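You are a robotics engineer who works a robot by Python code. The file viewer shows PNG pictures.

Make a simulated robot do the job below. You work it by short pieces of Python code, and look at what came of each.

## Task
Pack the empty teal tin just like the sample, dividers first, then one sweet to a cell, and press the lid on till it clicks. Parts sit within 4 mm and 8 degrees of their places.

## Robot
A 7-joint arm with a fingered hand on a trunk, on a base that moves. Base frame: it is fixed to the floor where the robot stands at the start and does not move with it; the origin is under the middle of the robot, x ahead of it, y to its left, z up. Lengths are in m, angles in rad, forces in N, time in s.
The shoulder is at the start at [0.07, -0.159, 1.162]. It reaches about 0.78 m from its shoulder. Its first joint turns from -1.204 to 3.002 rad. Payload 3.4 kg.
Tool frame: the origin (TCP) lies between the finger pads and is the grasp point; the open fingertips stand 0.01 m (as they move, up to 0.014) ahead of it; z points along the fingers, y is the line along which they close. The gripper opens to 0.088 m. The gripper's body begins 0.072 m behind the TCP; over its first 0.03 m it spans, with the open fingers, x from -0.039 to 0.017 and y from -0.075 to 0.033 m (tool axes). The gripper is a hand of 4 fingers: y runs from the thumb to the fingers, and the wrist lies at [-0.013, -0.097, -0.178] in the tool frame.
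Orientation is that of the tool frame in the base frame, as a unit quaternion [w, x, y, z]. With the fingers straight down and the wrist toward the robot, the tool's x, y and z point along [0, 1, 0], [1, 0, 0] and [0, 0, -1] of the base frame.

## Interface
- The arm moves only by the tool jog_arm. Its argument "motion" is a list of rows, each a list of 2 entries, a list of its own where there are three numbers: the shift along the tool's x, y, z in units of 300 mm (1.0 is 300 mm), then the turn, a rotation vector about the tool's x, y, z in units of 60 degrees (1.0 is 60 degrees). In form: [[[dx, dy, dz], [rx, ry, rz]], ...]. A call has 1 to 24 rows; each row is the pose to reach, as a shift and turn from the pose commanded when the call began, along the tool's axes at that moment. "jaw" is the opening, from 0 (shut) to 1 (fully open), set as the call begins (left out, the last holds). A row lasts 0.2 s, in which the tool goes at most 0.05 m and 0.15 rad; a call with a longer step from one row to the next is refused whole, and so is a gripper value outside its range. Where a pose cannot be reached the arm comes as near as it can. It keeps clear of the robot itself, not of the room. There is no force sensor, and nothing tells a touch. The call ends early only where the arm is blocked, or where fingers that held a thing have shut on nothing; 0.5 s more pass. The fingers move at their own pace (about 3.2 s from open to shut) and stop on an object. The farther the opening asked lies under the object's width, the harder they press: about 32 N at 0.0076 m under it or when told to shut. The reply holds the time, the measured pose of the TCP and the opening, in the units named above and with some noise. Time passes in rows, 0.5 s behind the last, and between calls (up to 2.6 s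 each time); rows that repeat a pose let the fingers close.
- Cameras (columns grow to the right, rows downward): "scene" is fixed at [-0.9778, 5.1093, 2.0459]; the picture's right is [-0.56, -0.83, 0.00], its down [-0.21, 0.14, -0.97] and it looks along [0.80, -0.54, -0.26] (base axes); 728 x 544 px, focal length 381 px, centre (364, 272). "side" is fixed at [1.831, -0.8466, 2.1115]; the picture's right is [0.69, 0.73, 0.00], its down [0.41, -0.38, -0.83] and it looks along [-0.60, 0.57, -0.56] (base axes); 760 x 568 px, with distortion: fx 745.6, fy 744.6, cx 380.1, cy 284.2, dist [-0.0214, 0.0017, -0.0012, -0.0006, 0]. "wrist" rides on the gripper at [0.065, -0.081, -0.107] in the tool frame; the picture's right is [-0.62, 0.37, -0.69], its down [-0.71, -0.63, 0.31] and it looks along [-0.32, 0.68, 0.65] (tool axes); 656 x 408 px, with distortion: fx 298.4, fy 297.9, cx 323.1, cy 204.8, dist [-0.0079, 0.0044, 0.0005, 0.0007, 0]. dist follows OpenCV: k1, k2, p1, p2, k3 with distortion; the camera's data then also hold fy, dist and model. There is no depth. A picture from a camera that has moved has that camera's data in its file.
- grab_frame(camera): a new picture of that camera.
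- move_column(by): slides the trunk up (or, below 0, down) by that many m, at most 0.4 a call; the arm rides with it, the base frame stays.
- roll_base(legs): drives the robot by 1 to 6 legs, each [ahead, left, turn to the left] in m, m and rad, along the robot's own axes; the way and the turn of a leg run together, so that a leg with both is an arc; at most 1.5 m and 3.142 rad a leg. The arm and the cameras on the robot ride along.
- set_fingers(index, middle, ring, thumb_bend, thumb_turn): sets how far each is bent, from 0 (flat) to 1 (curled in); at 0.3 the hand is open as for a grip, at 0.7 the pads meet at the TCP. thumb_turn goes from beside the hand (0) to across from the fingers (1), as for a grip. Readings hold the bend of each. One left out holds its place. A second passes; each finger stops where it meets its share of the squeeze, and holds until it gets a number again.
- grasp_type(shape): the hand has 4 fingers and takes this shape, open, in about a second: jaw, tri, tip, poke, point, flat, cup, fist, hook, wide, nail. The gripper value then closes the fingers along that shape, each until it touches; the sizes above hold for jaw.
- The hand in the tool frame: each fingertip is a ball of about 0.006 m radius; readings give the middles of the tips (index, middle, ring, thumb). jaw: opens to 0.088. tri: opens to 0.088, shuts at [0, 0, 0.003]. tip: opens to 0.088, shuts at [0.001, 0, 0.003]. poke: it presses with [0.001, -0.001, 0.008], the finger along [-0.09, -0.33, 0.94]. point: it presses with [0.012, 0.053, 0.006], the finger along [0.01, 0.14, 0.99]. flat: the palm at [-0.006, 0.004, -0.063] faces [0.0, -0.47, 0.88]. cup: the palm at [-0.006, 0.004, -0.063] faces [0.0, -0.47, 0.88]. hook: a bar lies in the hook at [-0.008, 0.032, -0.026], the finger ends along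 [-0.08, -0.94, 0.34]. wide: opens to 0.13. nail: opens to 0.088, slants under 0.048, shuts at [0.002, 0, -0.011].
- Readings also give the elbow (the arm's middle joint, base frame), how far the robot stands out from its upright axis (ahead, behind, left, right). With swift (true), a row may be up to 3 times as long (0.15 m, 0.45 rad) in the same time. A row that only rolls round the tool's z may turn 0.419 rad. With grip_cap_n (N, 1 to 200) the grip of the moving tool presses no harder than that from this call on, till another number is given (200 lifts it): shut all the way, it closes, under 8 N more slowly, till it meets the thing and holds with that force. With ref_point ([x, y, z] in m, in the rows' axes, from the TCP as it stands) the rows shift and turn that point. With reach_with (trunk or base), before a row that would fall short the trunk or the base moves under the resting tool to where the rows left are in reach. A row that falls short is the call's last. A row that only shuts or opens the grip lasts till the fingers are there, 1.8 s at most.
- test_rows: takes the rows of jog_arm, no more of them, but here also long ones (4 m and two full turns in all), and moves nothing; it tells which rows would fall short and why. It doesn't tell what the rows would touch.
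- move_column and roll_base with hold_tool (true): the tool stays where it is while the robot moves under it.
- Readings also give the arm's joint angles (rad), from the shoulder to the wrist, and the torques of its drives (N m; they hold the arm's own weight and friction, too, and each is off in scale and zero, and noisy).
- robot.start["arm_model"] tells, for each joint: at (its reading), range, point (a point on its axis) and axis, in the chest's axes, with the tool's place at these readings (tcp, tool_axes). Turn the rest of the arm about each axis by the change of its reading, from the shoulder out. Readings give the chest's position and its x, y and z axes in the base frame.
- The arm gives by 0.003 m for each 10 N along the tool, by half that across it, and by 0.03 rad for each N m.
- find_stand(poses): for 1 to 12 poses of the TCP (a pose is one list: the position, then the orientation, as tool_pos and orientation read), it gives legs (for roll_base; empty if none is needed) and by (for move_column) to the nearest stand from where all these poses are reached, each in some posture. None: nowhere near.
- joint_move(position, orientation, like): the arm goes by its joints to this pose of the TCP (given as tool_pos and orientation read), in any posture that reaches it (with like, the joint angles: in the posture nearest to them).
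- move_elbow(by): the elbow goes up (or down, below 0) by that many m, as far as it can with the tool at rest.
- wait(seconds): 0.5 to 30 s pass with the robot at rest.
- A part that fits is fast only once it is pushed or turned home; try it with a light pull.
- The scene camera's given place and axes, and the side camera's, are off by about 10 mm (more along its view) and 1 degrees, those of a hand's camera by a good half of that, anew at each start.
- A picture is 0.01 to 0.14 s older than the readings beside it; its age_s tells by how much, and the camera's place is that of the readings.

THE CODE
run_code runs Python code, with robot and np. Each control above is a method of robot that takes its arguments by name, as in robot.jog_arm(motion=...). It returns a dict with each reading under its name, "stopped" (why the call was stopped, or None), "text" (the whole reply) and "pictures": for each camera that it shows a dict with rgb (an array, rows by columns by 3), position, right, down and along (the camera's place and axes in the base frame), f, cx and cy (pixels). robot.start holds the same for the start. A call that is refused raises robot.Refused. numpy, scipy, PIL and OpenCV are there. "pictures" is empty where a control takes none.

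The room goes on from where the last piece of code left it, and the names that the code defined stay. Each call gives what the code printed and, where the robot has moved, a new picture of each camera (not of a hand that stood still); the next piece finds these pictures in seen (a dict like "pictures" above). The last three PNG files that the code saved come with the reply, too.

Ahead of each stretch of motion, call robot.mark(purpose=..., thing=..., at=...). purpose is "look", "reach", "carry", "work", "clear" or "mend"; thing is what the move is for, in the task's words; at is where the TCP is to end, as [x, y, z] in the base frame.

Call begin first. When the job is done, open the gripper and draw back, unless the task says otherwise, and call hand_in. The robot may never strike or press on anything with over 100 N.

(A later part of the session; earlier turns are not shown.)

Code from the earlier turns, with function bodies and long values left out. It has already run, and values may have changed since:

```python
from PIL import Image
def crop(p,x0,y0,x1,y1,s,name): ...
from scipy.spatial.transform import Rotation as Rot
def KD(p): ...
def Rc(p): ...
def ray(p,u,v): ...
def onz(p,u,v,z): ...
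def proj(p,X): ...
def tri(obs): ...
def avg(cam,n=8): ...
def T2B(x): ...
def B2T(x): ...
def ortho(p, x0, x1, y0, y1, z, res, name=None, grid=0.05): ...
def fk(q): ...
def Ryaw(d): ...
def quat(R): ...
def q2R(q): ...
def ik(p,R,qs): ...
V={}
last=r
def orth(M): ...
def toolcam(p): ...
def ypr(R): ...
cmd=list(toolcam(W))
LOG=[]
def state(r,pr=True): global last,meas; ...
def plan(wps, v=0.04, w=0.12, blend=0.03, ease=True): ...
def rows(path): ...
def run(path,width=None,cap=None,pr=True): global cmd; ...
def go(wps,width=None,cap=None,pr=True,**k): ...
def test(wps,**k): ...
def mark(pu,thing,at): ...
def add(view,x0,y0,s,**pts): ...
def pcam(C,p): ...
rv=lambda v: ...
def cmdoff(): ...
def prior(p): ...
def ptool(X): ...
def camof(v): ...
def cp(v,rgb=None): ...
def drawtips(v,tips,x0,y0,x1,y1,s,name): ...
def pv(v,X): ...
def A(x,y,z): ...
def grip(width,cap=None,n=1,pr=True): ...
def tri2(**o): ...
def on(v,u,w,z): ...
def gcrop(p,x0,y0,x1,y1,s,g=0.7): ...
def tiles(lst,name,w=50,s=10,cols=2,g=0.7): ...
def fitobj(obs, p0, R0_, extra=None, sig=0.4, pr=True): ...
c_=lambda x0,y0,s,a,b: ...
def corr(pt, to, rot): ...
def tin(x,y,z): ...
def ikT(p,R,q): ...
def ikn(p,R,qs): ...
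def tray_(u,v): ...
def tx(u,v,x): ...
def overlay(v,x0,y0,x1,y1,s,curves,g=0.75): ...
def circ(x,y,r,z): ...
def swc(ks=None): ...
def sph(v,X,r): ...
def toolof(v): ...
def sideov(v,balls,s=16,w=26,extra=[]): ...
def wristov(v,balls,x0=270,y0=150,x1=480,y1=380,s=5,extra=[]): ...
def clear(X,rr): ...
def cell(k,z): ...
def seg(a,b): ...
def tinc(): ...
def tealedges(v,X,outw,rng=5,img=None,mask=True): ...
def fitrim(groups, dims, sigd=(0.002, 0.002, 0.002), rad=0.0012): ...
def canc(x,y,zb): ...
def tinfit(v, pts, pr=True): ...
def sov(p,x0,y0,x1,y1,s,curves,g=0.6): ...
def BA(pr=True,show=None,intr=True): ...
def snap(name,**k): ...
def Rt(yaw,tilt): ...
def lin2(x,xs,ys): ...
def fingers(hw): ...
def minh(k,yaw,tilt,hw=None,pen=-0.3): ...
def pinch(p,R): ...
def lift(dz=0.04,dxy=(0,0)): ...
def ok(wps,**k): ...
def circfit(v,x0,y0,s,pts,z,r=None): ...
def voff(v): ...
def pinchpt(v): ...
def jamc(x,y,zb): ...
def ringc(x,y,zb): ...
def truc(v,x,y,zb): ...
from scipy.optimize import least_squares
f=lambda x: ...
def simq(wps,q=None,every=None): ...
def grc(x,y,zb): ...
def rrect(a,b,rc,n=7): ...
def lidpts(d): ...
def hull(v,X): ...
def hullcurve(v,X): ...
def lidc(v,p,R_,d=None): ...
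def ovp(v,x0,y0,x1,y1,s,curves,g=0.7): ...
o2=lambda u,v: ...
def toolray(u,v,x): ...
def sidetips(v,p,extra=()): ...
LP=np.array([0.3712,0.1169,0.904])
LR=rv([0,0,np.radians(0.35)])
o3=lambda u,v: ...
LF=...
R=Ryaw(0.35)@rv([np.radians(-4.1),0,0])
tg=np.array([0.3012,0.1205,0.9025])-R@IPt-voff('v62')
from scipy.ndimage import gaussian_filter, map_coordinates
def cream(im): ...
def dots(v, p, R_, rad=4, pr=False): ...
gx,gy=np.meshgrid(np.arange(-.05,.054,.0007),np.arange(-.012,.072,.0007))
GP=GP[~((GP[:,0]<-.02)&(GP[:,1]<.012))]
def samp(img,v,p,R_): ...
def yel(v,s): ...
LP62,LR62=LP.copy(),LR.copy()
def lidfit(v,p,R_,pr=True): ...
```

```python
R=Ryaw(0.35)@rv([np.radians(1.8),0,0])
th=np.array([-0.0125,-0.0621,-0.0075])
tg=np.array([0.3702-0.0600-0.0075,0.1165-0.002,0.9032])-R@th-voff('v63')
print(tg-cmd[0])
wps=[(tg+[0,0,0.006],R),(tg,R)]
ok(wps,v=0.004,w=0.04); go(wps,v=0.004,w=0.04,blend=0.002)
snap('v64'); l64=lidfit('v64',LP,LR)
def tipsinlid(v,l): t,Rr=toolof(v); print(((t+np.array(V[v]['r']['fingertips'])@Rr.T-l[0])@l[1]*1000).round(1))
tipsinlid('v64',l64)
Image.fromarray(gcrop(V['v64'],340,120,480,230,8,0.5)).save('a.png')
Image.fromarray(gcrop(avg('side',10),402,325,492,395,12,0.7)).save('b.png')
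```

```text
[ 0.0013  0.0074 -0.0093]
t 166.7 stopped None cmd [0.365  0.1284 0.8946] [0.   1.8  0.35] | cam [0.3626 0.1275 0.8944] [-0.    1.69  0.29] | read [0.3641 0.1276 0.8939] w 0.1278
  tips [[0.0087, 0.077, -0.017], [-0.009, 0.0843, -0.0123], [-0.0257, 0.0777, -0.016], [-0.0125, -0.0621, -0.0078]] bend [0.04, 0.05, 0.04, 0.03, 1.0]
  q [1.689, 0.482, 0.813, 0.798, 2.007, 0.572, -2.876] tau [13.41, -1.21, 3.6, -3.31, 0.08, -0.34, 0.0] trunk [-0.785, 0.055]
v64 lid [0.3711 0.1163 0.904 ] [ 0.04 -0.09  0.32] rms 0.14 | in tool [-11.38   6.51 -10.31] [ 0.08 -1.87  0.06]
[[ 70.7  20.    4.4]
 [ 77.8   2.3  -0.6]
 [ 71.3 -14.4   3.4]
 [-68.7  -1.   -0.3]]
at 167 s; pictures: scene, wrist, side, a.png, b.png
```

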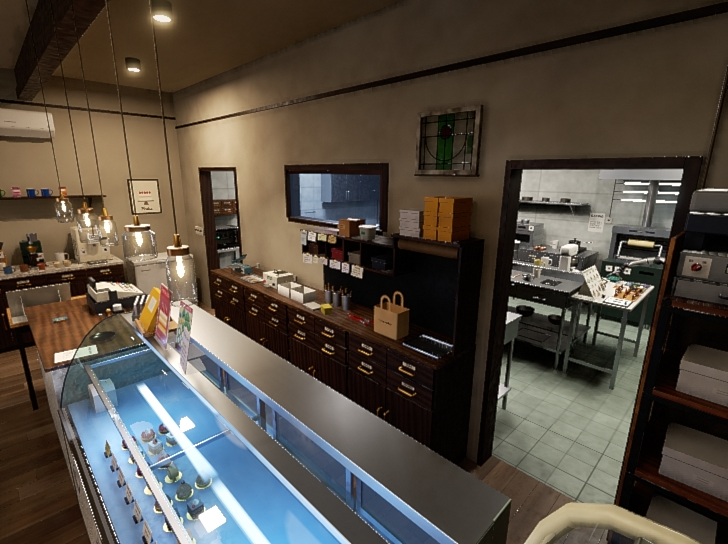

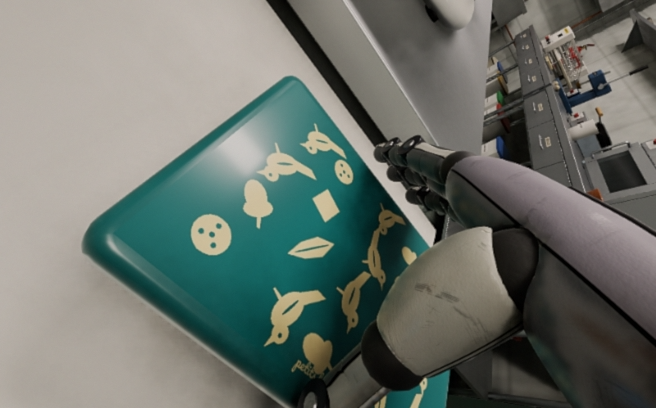

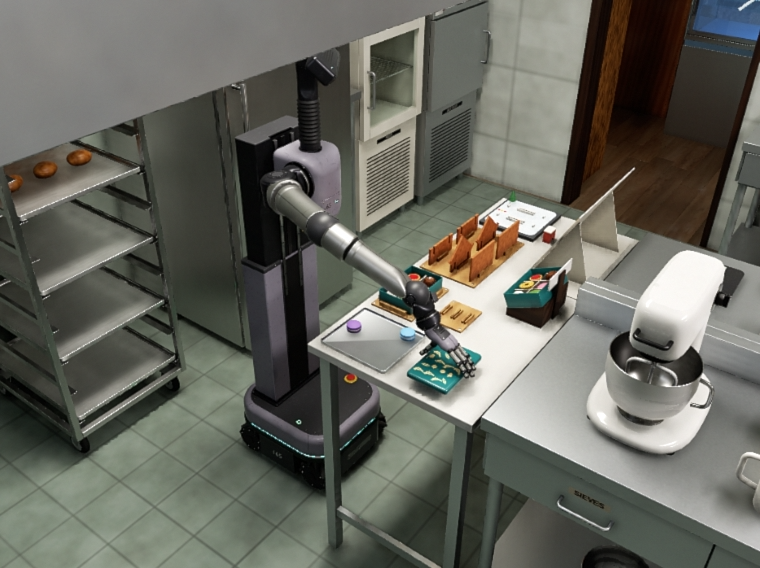

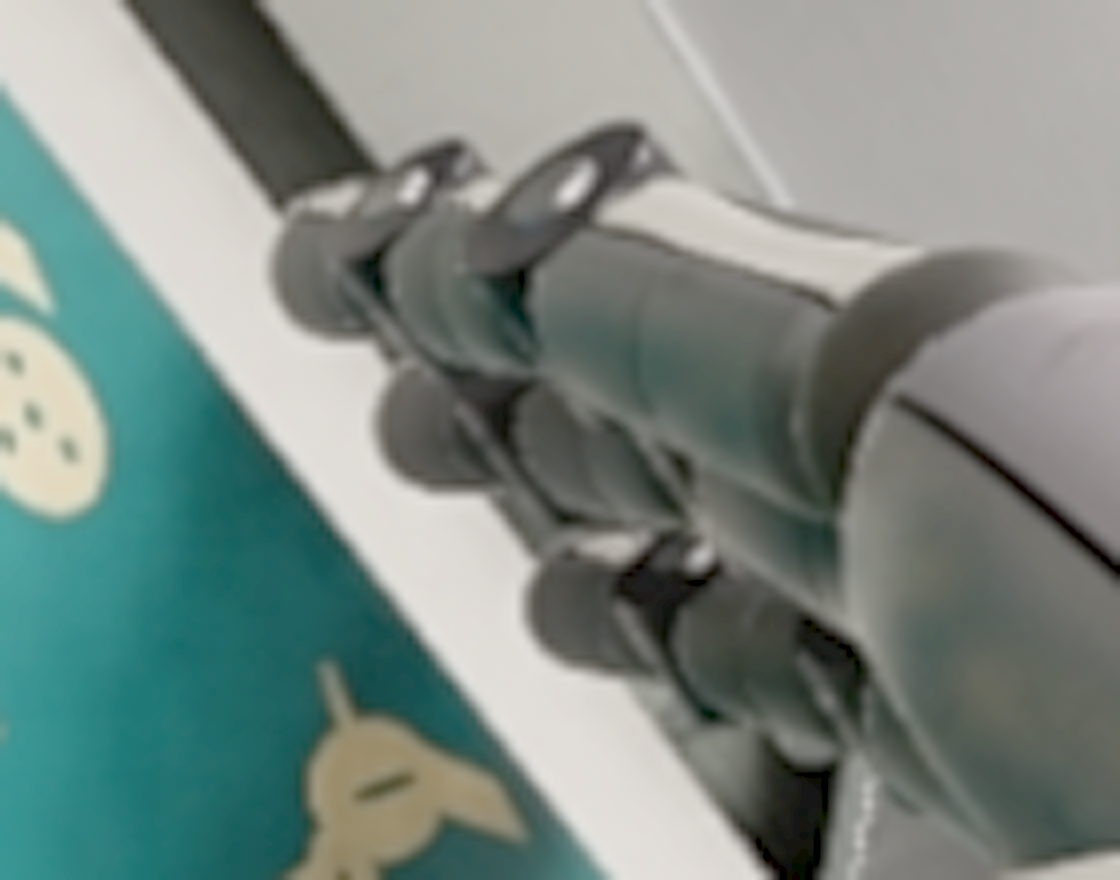

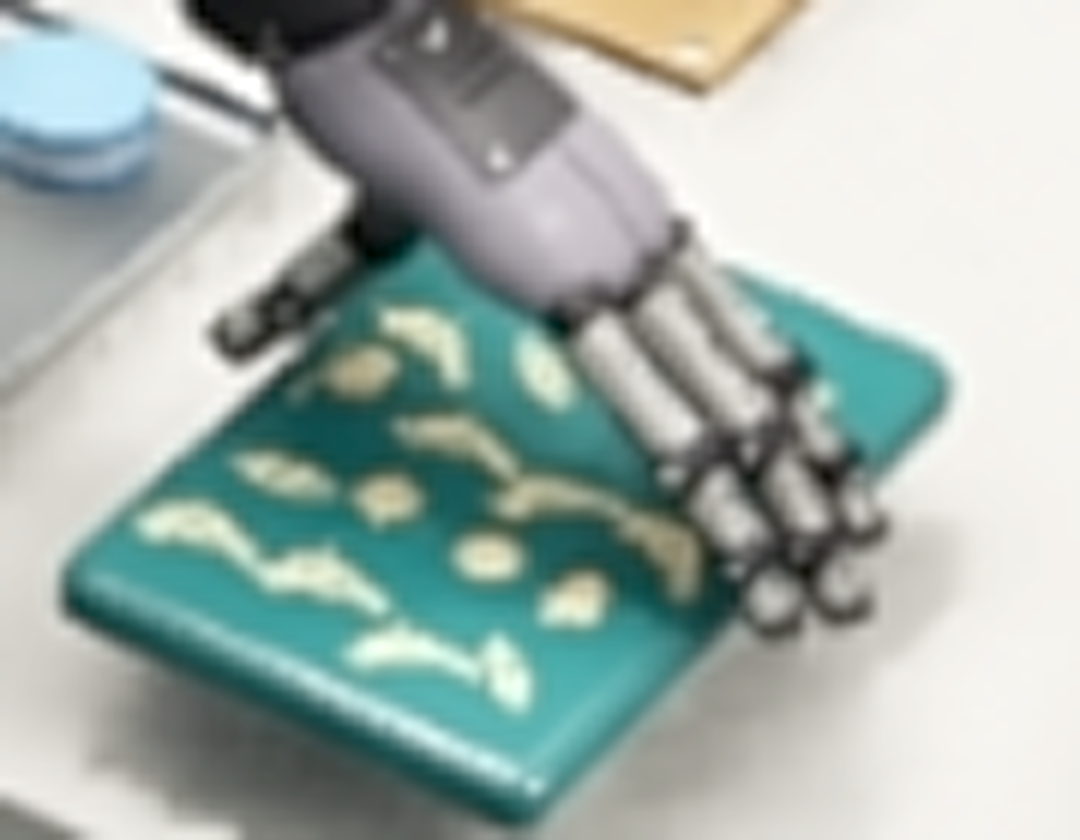

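```python
state(robot.set_fingers(index=0.4,middle=0.4,ring=0.4,thumb_bend=0.4))
snap('v65'); l65=lidfit('v65',LP,LR); tipsinlid('v65',l65)
Image.fromarray(gcrop(V['v65'],340,120,480,230,8,0.5)).save('a.png')
Image.fromarray(gcrop(avg('side',10),402,325,492,395,12,0.7)).save('b.png')
```

```text
t 168.0 stopped None cmd [0.365  0.1284 0.8946] [0.   1.8  0.35] | cam [0.3646 0.1275 0.8972] [-0.04  1.73  0.37] | read [0.3642 0.1287 0.8966] w 0.1168
  tips [[0.0055, 0.0698, -0.0097], [-0.0091, 0.0709, -0.0023], [-0.0256, 0.0706, -0.0088], [-0.0117, -0.0609, -0.0058]] bend [0.12, 0.15, 0.13, 0.02, 1.0]
  q [1.693, 0.48, 0.817, 0.792, 2.011, 0.578, -2.882] tau [10.85, -0.35, 1.86, -1.72, 0.03, 0.29, 0.02] trunk [-0.785, 0.055]
v65 lid [0.37  0.117 0.902] [ 0.02 -0.04 -0.24] rms 0.15 | in tool [-11.04   4.98  -6.9 ] [ 0.07 -1.72 -0.53]
[[ 64.7  17.1   0.8]
 [ 65.7   2.5  -6.6]
 [ 65.8 -14.   -0.1]
 [-65.9  -1.3   0.9]]
at 168 s; pictures: scene, wrist, side, a.png, b.png
```

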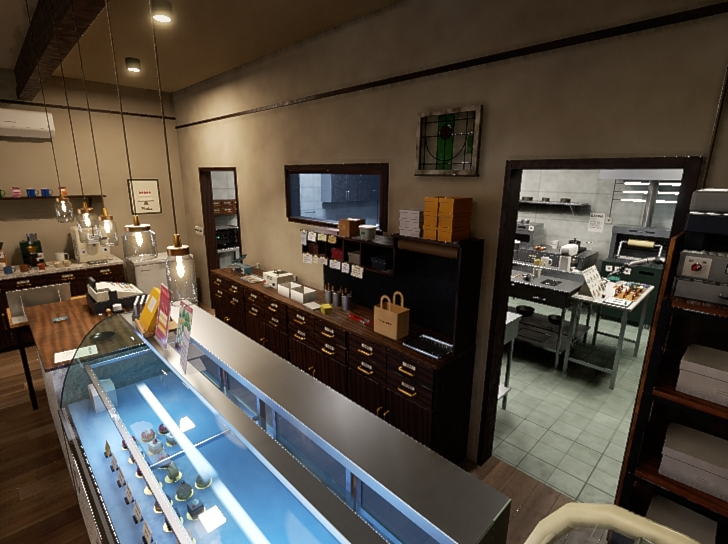

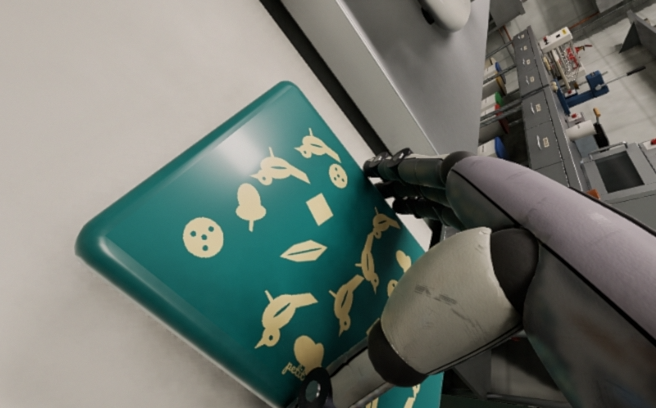

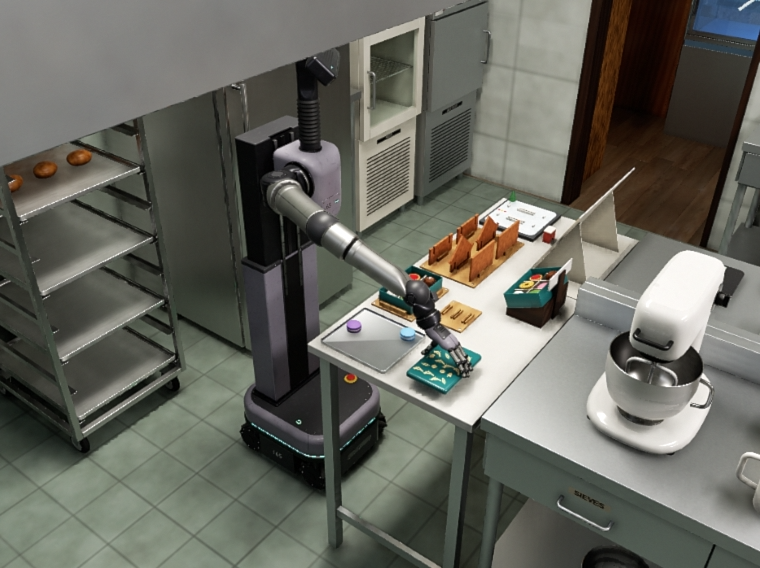

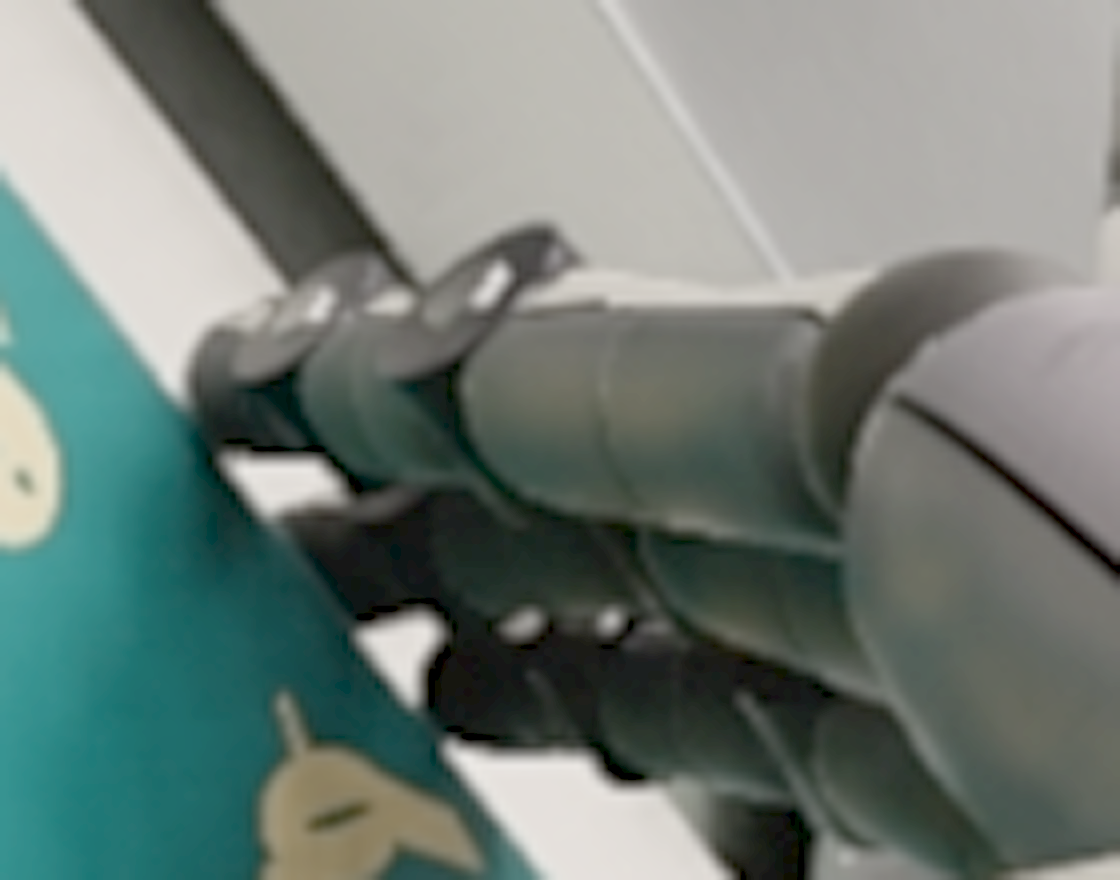

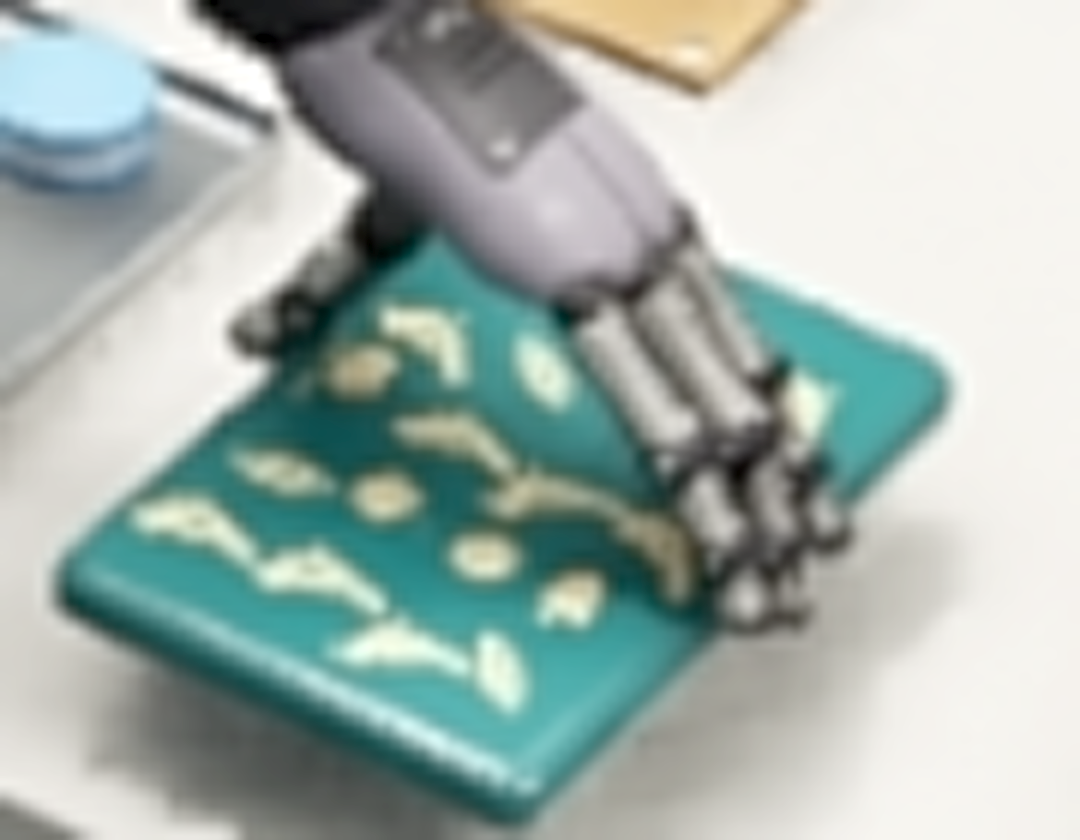

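```python
mark('carry','lid',[0.094,0.366,0.915])
go([(cmd[0]+[0,0,0.009],R)],v=0.003)
snap('v66'); l66=lidfit('v66',LP+[0,0,0.003],LR); tipsinlid('v66',l66)
Image.fromarray(gcrop(V['v66'],340,120,480,230,8,0.5)).save('a.png')
Image.fromarray(gcrop(avg('side',10),402,325,492,395,12,0.7)).save('b.png')
```

```text
t 169.4 stopped None cmd [0.365  0.1284 0.9036] [0.   1.8  0.35] | cam [0.3647 0.1268 0.9063] [-0.01  1.84  0.23] | read [0.3654 0.1281 0.9044] w 0.1016
  tips [[0.0057, 0.0632, -0.0032], [-0.0103, 0.0628, 0.0025], [-0.0239, 0.0659, -0.0072], [-0.0094, -0.0532, -0.0009]] bend [0.19, 0.21, 0.16, 0.07, 1.0]
  q [1.705, 0.483, 0.824, 0.792, 2.011, 0.595, -2.887] tau [11.87, -0.77, 2.99, -2.69, 0.07, -0.01, -0.06] trunk [-0.785, 0.055]
v66 lid [0.3624 0.1167 0.9046] [ 0.15 -2.68 -0.79] rms 0.19 | in tool [-10.96  -2.78  -0.45] [ 0.13 -4.53 -1.01]
[[ 65.7  17.8  -2.5]
 [ 65.1   1.8  -8.1]
 [ 69.2 -11.7   1.3]
 [-50.2   0.7   4.4]]
at 169 s; pictures: scene, wrist, side, a.png, b.png
```

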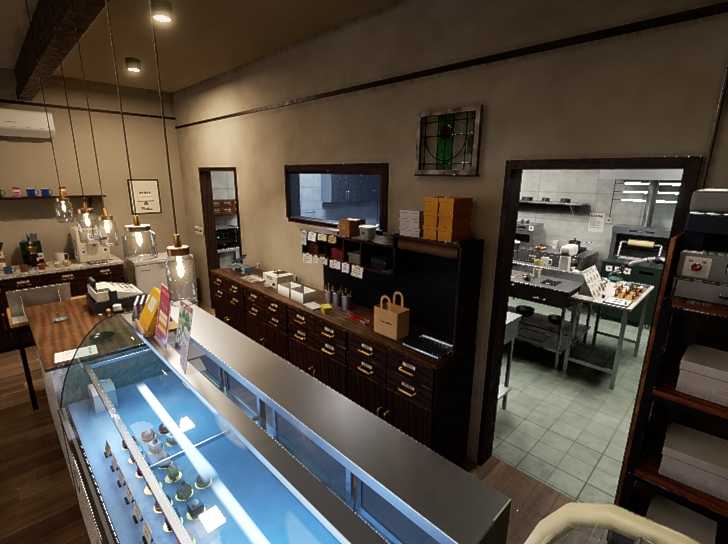

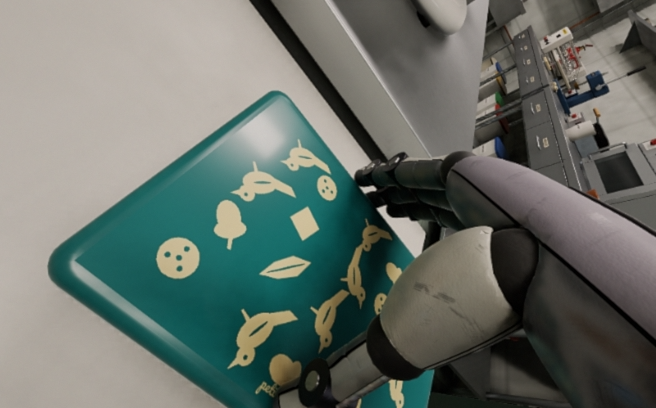

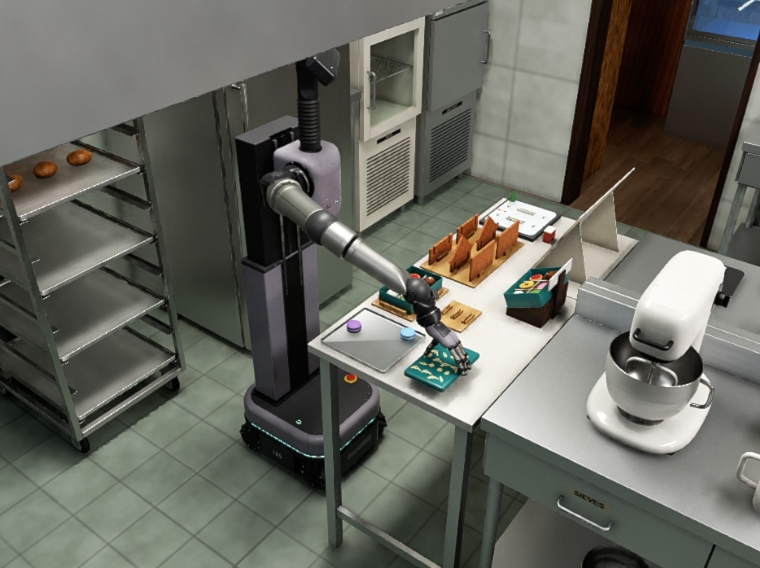

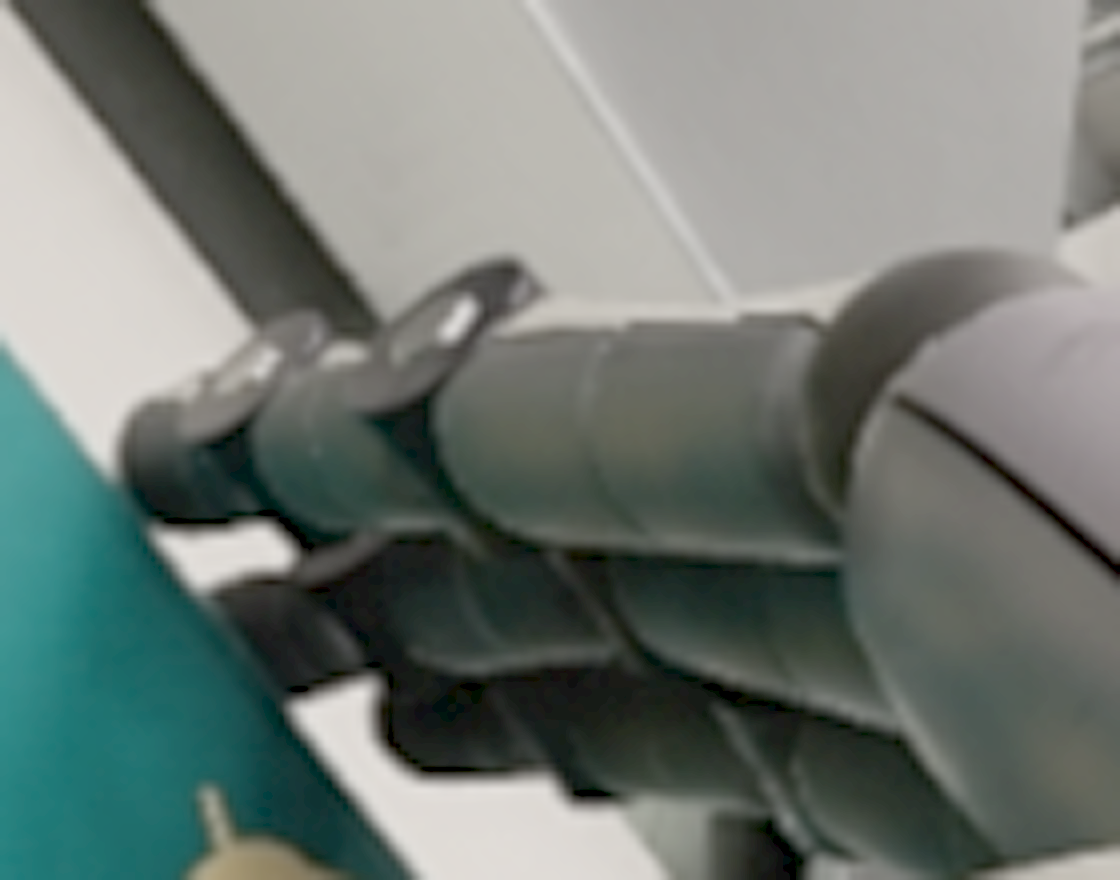

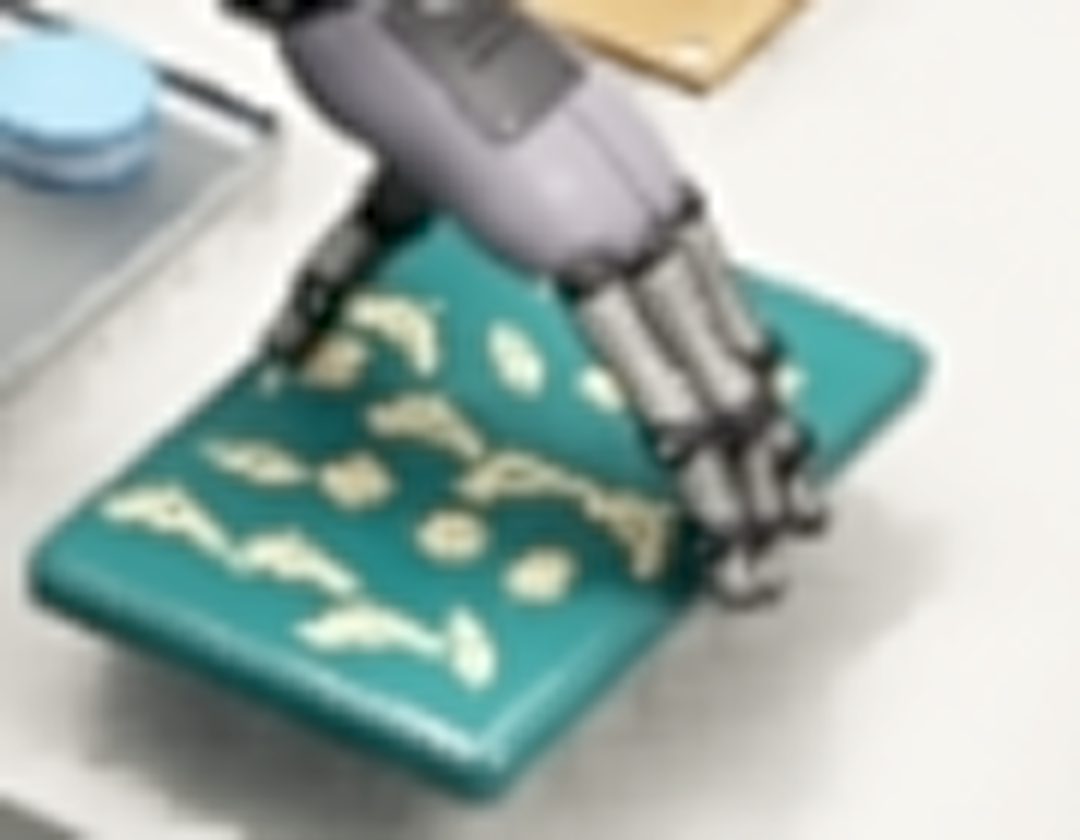

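```python
mark('mend','lid',cmd[0])
state(robot.grasp_type(shape='wide'))
snap('v67'); l67=lidfit('v67',np.array([0.362,0.1167,0.903]),rv([0,0,-0.012])); tipsinlid('v67',l67)
Image.fromarray(gcrop(avg('side',10),392,315,502,405,10,0.7)).save('b.png')
```

```text
t 170.3 stopped None cmd [0.365  0.1284 0.9036] [0.   1.8  0.35] | cam [0.3642 0.1275 0.9042] [-0.06  1.93  0.25] | read [0.3647 0.1271 0.902 ] w 0.1087
  tips [[0.0058, 0.0667, -0.0065], [-0.0104, 0.0736, -0.006], [-0.0242, 0.0738, -0.0142], [-0.0093, -0.0636, -0.0076]] bend [0.14, 0.14, 0.1, 0.0, 1.0]
  q [1.703, 0.483, 0.822, 0.794, 2.011, 0.593, -2.885] tau [14.52, 0.0, 3.06, -3.05, -0.1, -0.47, 0.04] trunk [-0.785, 0.055]
v67 lid [0.3613 0.1165 0.9041] [ 0.02  0.01 -1.  ] rms 0.12 | in tool [-11.04  -3.61  -1.02] [ 0.1  -1.95 -1.23]
[[ 70.1  18.4   3.1]
 [ 77.3   2.3   2.3]
 [ 78.1 -11.5  10.6]
 [-59.8   0.5   8.6]]
at 171 s; pictures: scene, wrist, side, b.png
```

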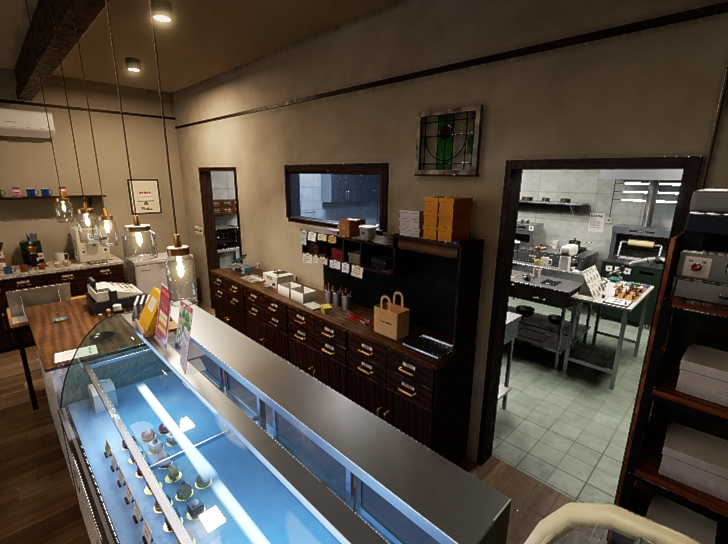

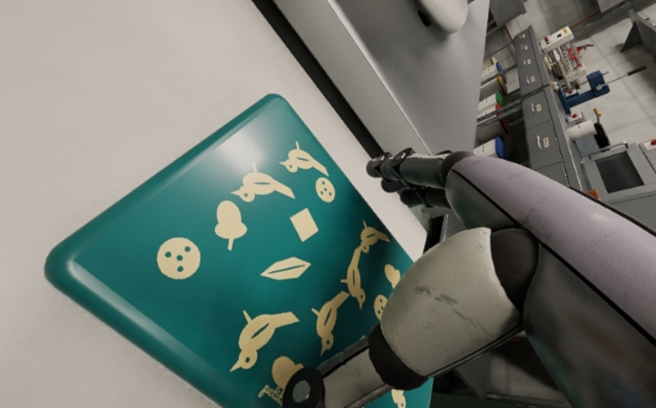

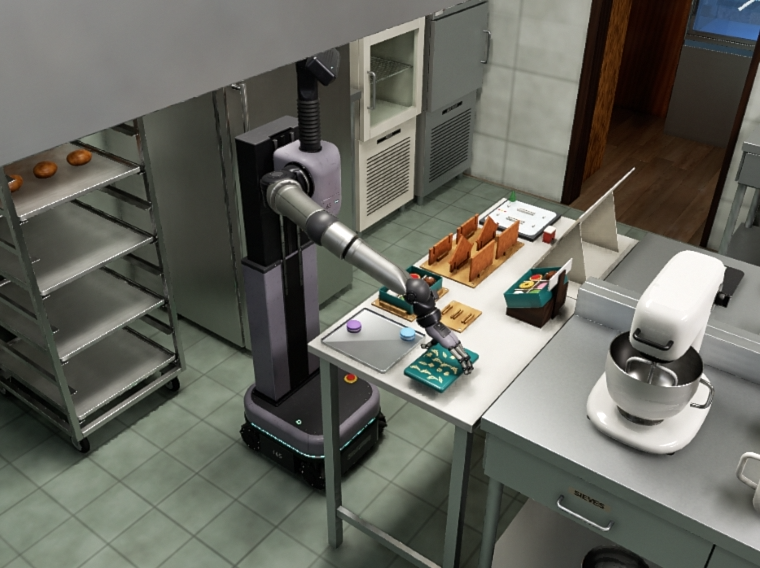

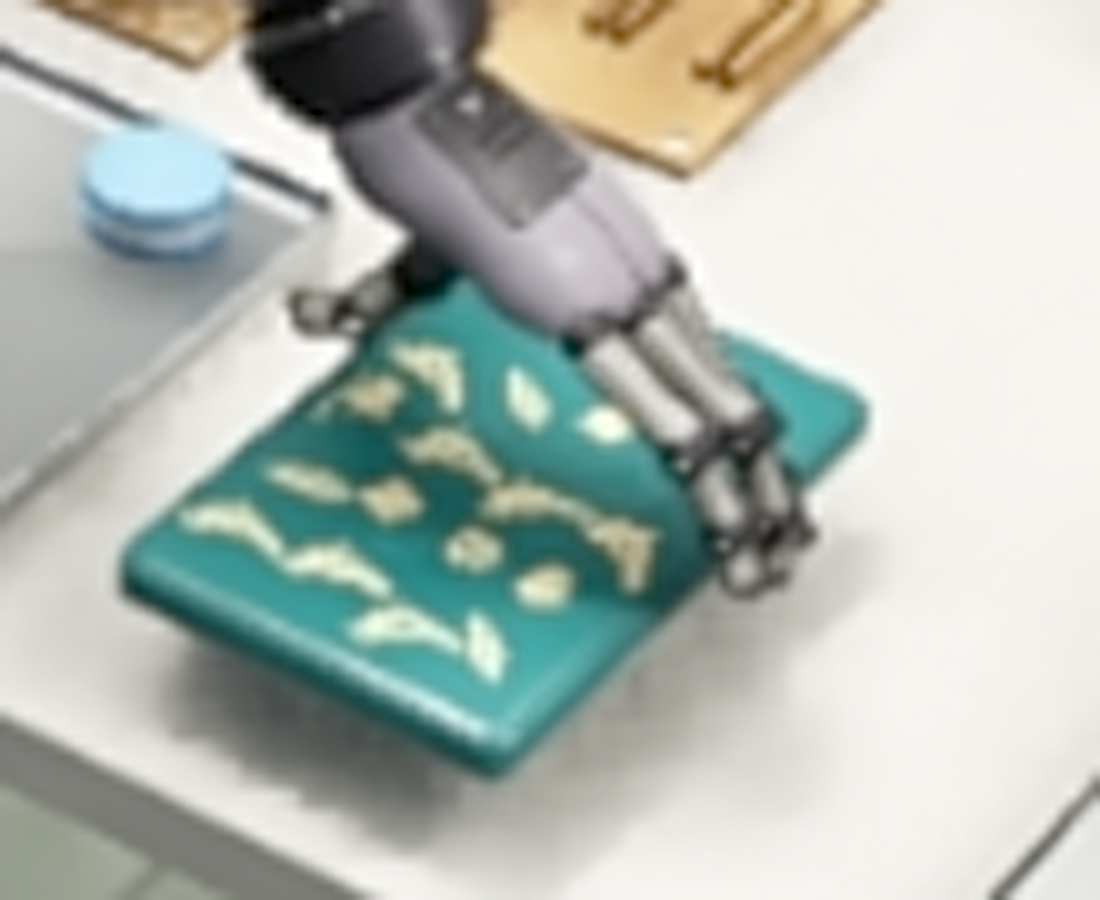

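```python
def ang(a,b,xa,xb): A_=toolray(*a,xa);B_=toolray(*b,xb); d=A_-B_; return A_.round(4),B_.round(4),round(np.degrees(np.arctan2(-d[1],d[2])),1)
print('jaw distal',ang((258,369.6),(277,361.6),.006,.0063),ang((258,369.6),(277,361.6),.006,.007))
print('jaw prox',ang((308.4,344.4),(347,324.4),.007,.008))
print([(l[0]['t'],l[0]['bend'],l[0]['fingertips'][3]) for l in LOG][:12])
Image.fromarray(np.vstack([gcrop(V['v0'],235,315,375,408,7,0.5),gcrop(V['v66'],235,315,375,408,7,0.5)])).save('a.png')
print(ptool([[0,-0.05,0.001],[-0.0094,-0.0532,-0.0009]]))
```

```text
jaw distal (array([ 0.006 , -0.0497,  0.0022]), array([ 0.0063, -0.0467, -0.0071]), np.float64(18.0)) (array([ 0.006 , -0.0497,  0.0022]), array([ 0.007 , -0.0471, -0.0082]), np.float64(14.4))
jaw prox (array([ 0.007 , -0.0411, -0.0204]), array([ 0.008 , -0.0354, -0.0354]), np.float64(20.6))
[(3.9, [0.31, 0.3, 0.92, 0.3, 0.97], [0.0002, -0.0497, 0.0009]), (7.1, [0.62, 0.61, 0.95, 0.6, 1.0], [-0.0002, -0.0163, 0.0014]), (8.9, [0.62, 0.61, 0.95, 0.6, 1.0], [-0.0002, -0.0163, 0.0014]), (10.3, [0.62, 0.61, 0.95, 0.6, 1.0], [-0.0002, -0.0163, 0.0014]), (11.2, [0.62, 0.61, 0.95, 0.6, 1.0], [-0.0002, -0.0163, 0.0014]), (12.9, [0.71, 0.71, 0.97, 0.68, 1.0], [-0.0005, -0.0057, 0.0022]), (15.6, [0.71, 0.71, 1.0, 0.68, 1.0], [-0.0007, -0.0061, 0.0022]), (17.3, [0.71, 0.71, 1.0, 0.68, 1.0], [0.0012, -0.0061, 0.0017]), (18.2, [0.71, 0.71, 1.0, 0.68, 1.0], [0.0012, -0.0061, 0.0017]), (19.8, [0.71, 0.71, 1.0, 0.68, 1.0], [0.0012, -0.0061, 0.0017]), (21.3, [0.62, 0.62, 0.95, 0.62, 1.0], [-0.0002, -0.0155, 0.0028]), (23.7, [0.62, 0.62, 0.95, 0.63, 1.0], [-0.0002, -0.0155, 0.0028])]
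[[271.2206 379.6092]
 [288.1044 403.4098]]
at 171 s; pictures: a.png
```

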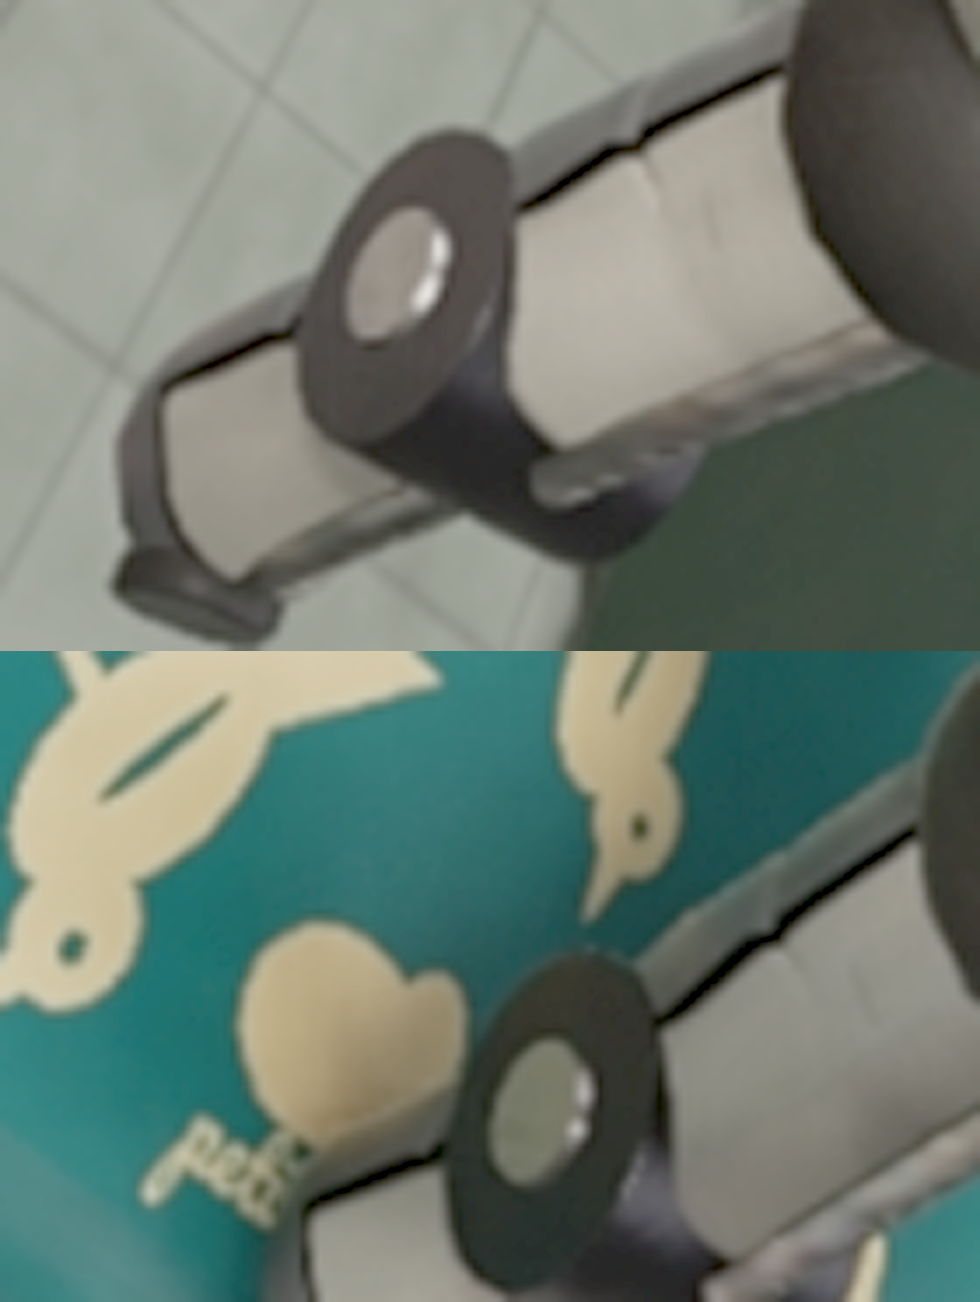

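```python
LP=np.array([0.3613,0.1165,0.9041]); LR=rv([0,0,np.radians(-1.0)])
R=Ryaw(2.5)@rv([np.radians(6.0),0,0])
th=np.array([0,-0.0472,0.0014])
tg=LP+LR@[-0.0602-0.0072,-0.0005,-0.003]-R@th-voff('v67')
print(tg-cmd[0],[(LR.T@(tg+voff('v67')+R@np.array(x)-LP)*1000).round(1) for x in [(-0.009,0.0848,-0.0128),(0.009,0.0805,-0.021),(-0.026,0.081,-0.0205)]])
wps=[(tg+[0,0,0.017],R),(tg,R)]
test(wps,v=0.01); simq(wps)
```

```text
[-0.0239 -0.0083 -0.0054] [array([65.7, -1.4, -2.7]), array([61.2, 16.4,  5.9]), array([ 63.7, -18.5,   5.4])]
every row is in reach
fingertips at the last pose, as now bent (base frame): [[0.932, 0.295, 0.901], [0.937, 0.28, 0.9], [0.941, 0.268, 0.904], [0.797, 0.261, 0.917]]
[0.341 0.12  0.915] [ 1.76  0.55  0.83  0.89  2.03  0.67 -2.94]
[0.341 0.12  0.898] [ 1.72  0.54  0.83  0.87  2.03  0.65 -2.95]
at 171 s; pictures: scene, wrist, side
```

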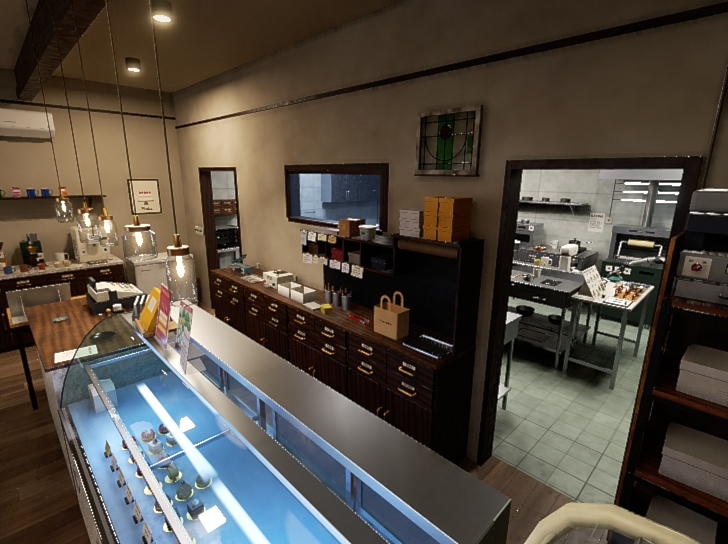

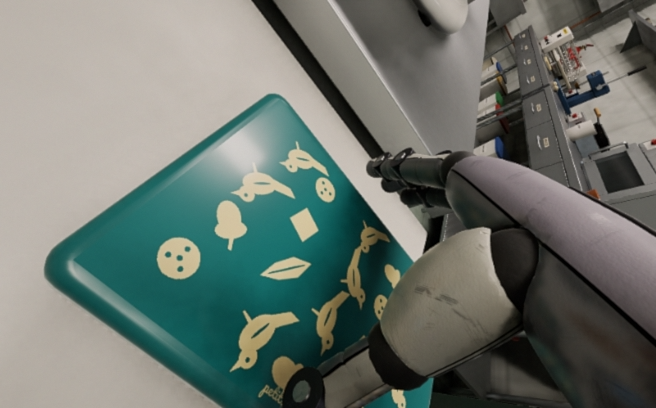

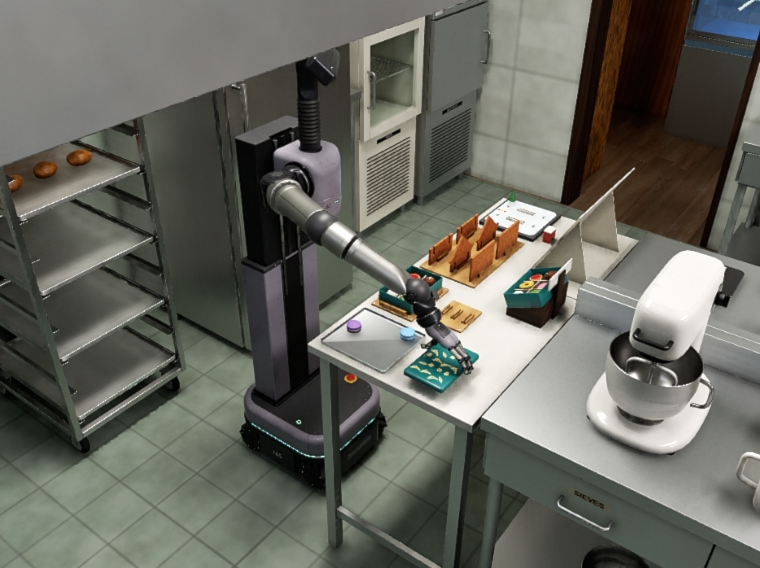

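```python
mark('mend','lid',tg)
go([(tg+[0,0,0.017],R)],v=0.01,cap=18,pr=False)
state(robot.set_fingers(index=0.0,middle=0.0,ring=0.0,thumb_bend=0.33,thumb_turn=1.0))
snap('v68'); l68=lidfit('v68',LP,LR); tipsinlid('v68',l68)
```

```text
t 173.3 stopped None cmd [0.3411 0.1201 0.9153] [0.  6.  2.5] | cam [0.3408 0.1197 0.9151] [0.08 5.91 2.59] | read [0.3406 0.1197 0.9141] w 0.1159
  tips [[0.0105, 0.0818, -0.0213], [-0.0095, 0.0758, -0.0075], [-0.027, 0.0813, -0.0188], [0.0001, -0.0483, 0.0027]] bend [0.0, 0.11, 0.02, 0.32, 0.98]
  q [1.773, 0.56, 0.826, 0.909, 2.011, 0.67, -2.927] tau [13.64, -1.0, 3.75, -2.78, 0.04, -0.38, 0.0] trunk [-0.785, 0.055]
v68 lid [0.3618 0.1169 0.9036] [-0.03 -0.04 -1.  ] rms 0.14 | in tool [-3.67 21.69  8.65] [ 0.08 -5.97 -3.55]
[[ 61.9  18.   23.6]
 [ 55.8  -2.4  10.4]
 [ 63.5 -19.5  21.1]
 [-69.1  -0.5  13.2]]
at 173 s; pictures: scene, wrist, side
```

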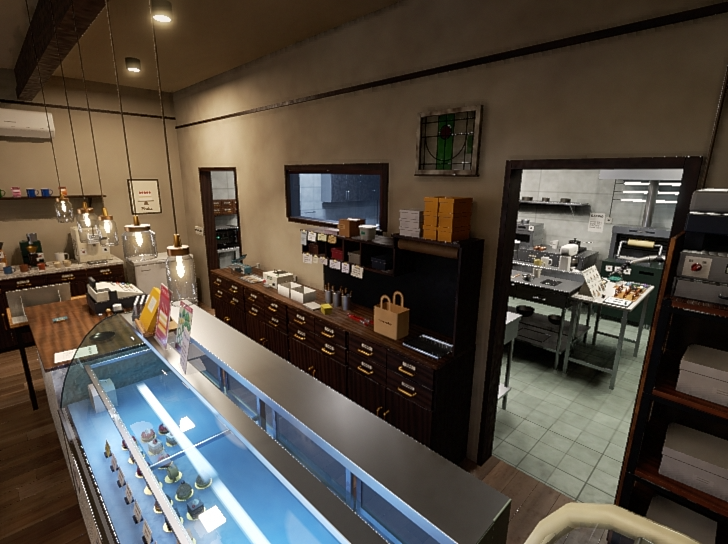

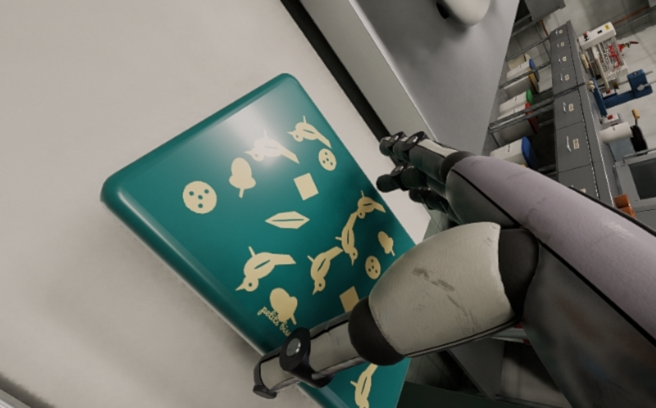

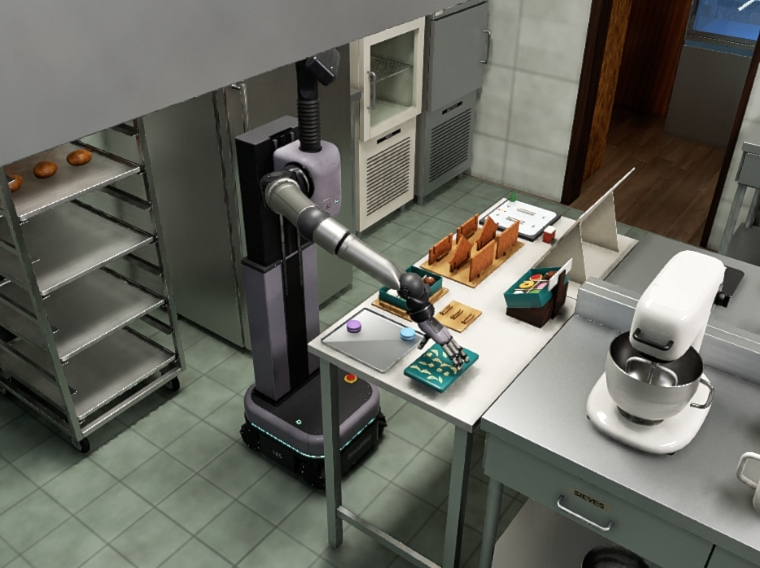

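```python
state(robot.wait(seconds=1.0))
if last['fingertips'][1][1]>0.0855:
    tg=tg+[0.0016,0.0012,0.0004]
    go([(tg,R)],v=0.005)
snap('v69'); l69=lidfit('v69',LP,LR); tipsinlid('v69',l69)
Image.fromarray(gcrop(V['v69'],340,110,480,220,8,0.5)).save('a.png')
Image.fromarray(gcrop(avg('side',10),392,315,502,405,10,0.7)).save('b.png')
```

```text
t 174.3 stopped None cmd [0.3411 0.1201 0.9153] [0.  6.  2.5] | cam [0.3408 0.1196 0.9151] [0.08 5.92 2.59] | read [0.3406 0.1196 0.9141] w 0.116
  tips [[0.0105, 0.0818, -0.0213], [-0.0082, 0.0875, -0.014], [-0.027, 0.0819, -0.0199], [0.0001, -0.0483, 0.0027]] bend [0.0, 0.02, 0.0, 0.32, 0.99]
  q [1.773, 0.56, 0.826, 0.909, 2.011, 0.67, -2.927] tau [13.45, -0.93, 3.93, -3.01, 0.02, -0.37, 0.02] trunk [-0.785, 0.055]
t 176.0 stopped None cmd [0.3427 0.1213 0.8987] [-0.   6.   2.5] | cam [0.3417 0.1215 0.8991] [0.04 6.02 2.66] | read [0.3416 0.1219 0.8979] w 0.1177
  tips [[0.0105, 0.0818, -0.0213], [-0.0097, 0.0885, -0.0164], [-0.027, 0.0819, -0.0199], [0.0009, -0.0488, 0.0005]] bend [0.0, 0.0, 0.0, 0.32, 1.0]
  q [1.726, 0.541, 0.836, 0.874, 2.012, 0.648, -2.934] tau [12.88, -0.38, 3.56, -2.65, -0.01, -0.49, 0.04] trunk [-0.785, 0.055]
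v69 lid [0.3621 0.1164 0.9045] [-0.02 -0.37 -1.2 ] rms 0.16 | in tool [-5.71 18.76 -8.53] [ 0.12 -6.36 -3.78]
[[ 62.9  20.4   5.7]
 [ 70.3   0.6   0.1]
 [ 65.3 -17.    4.3]
 [-68.4   2.1  -1.5]]
at 176 s; pictures: scene, wrist, side, a.png, b.png
```

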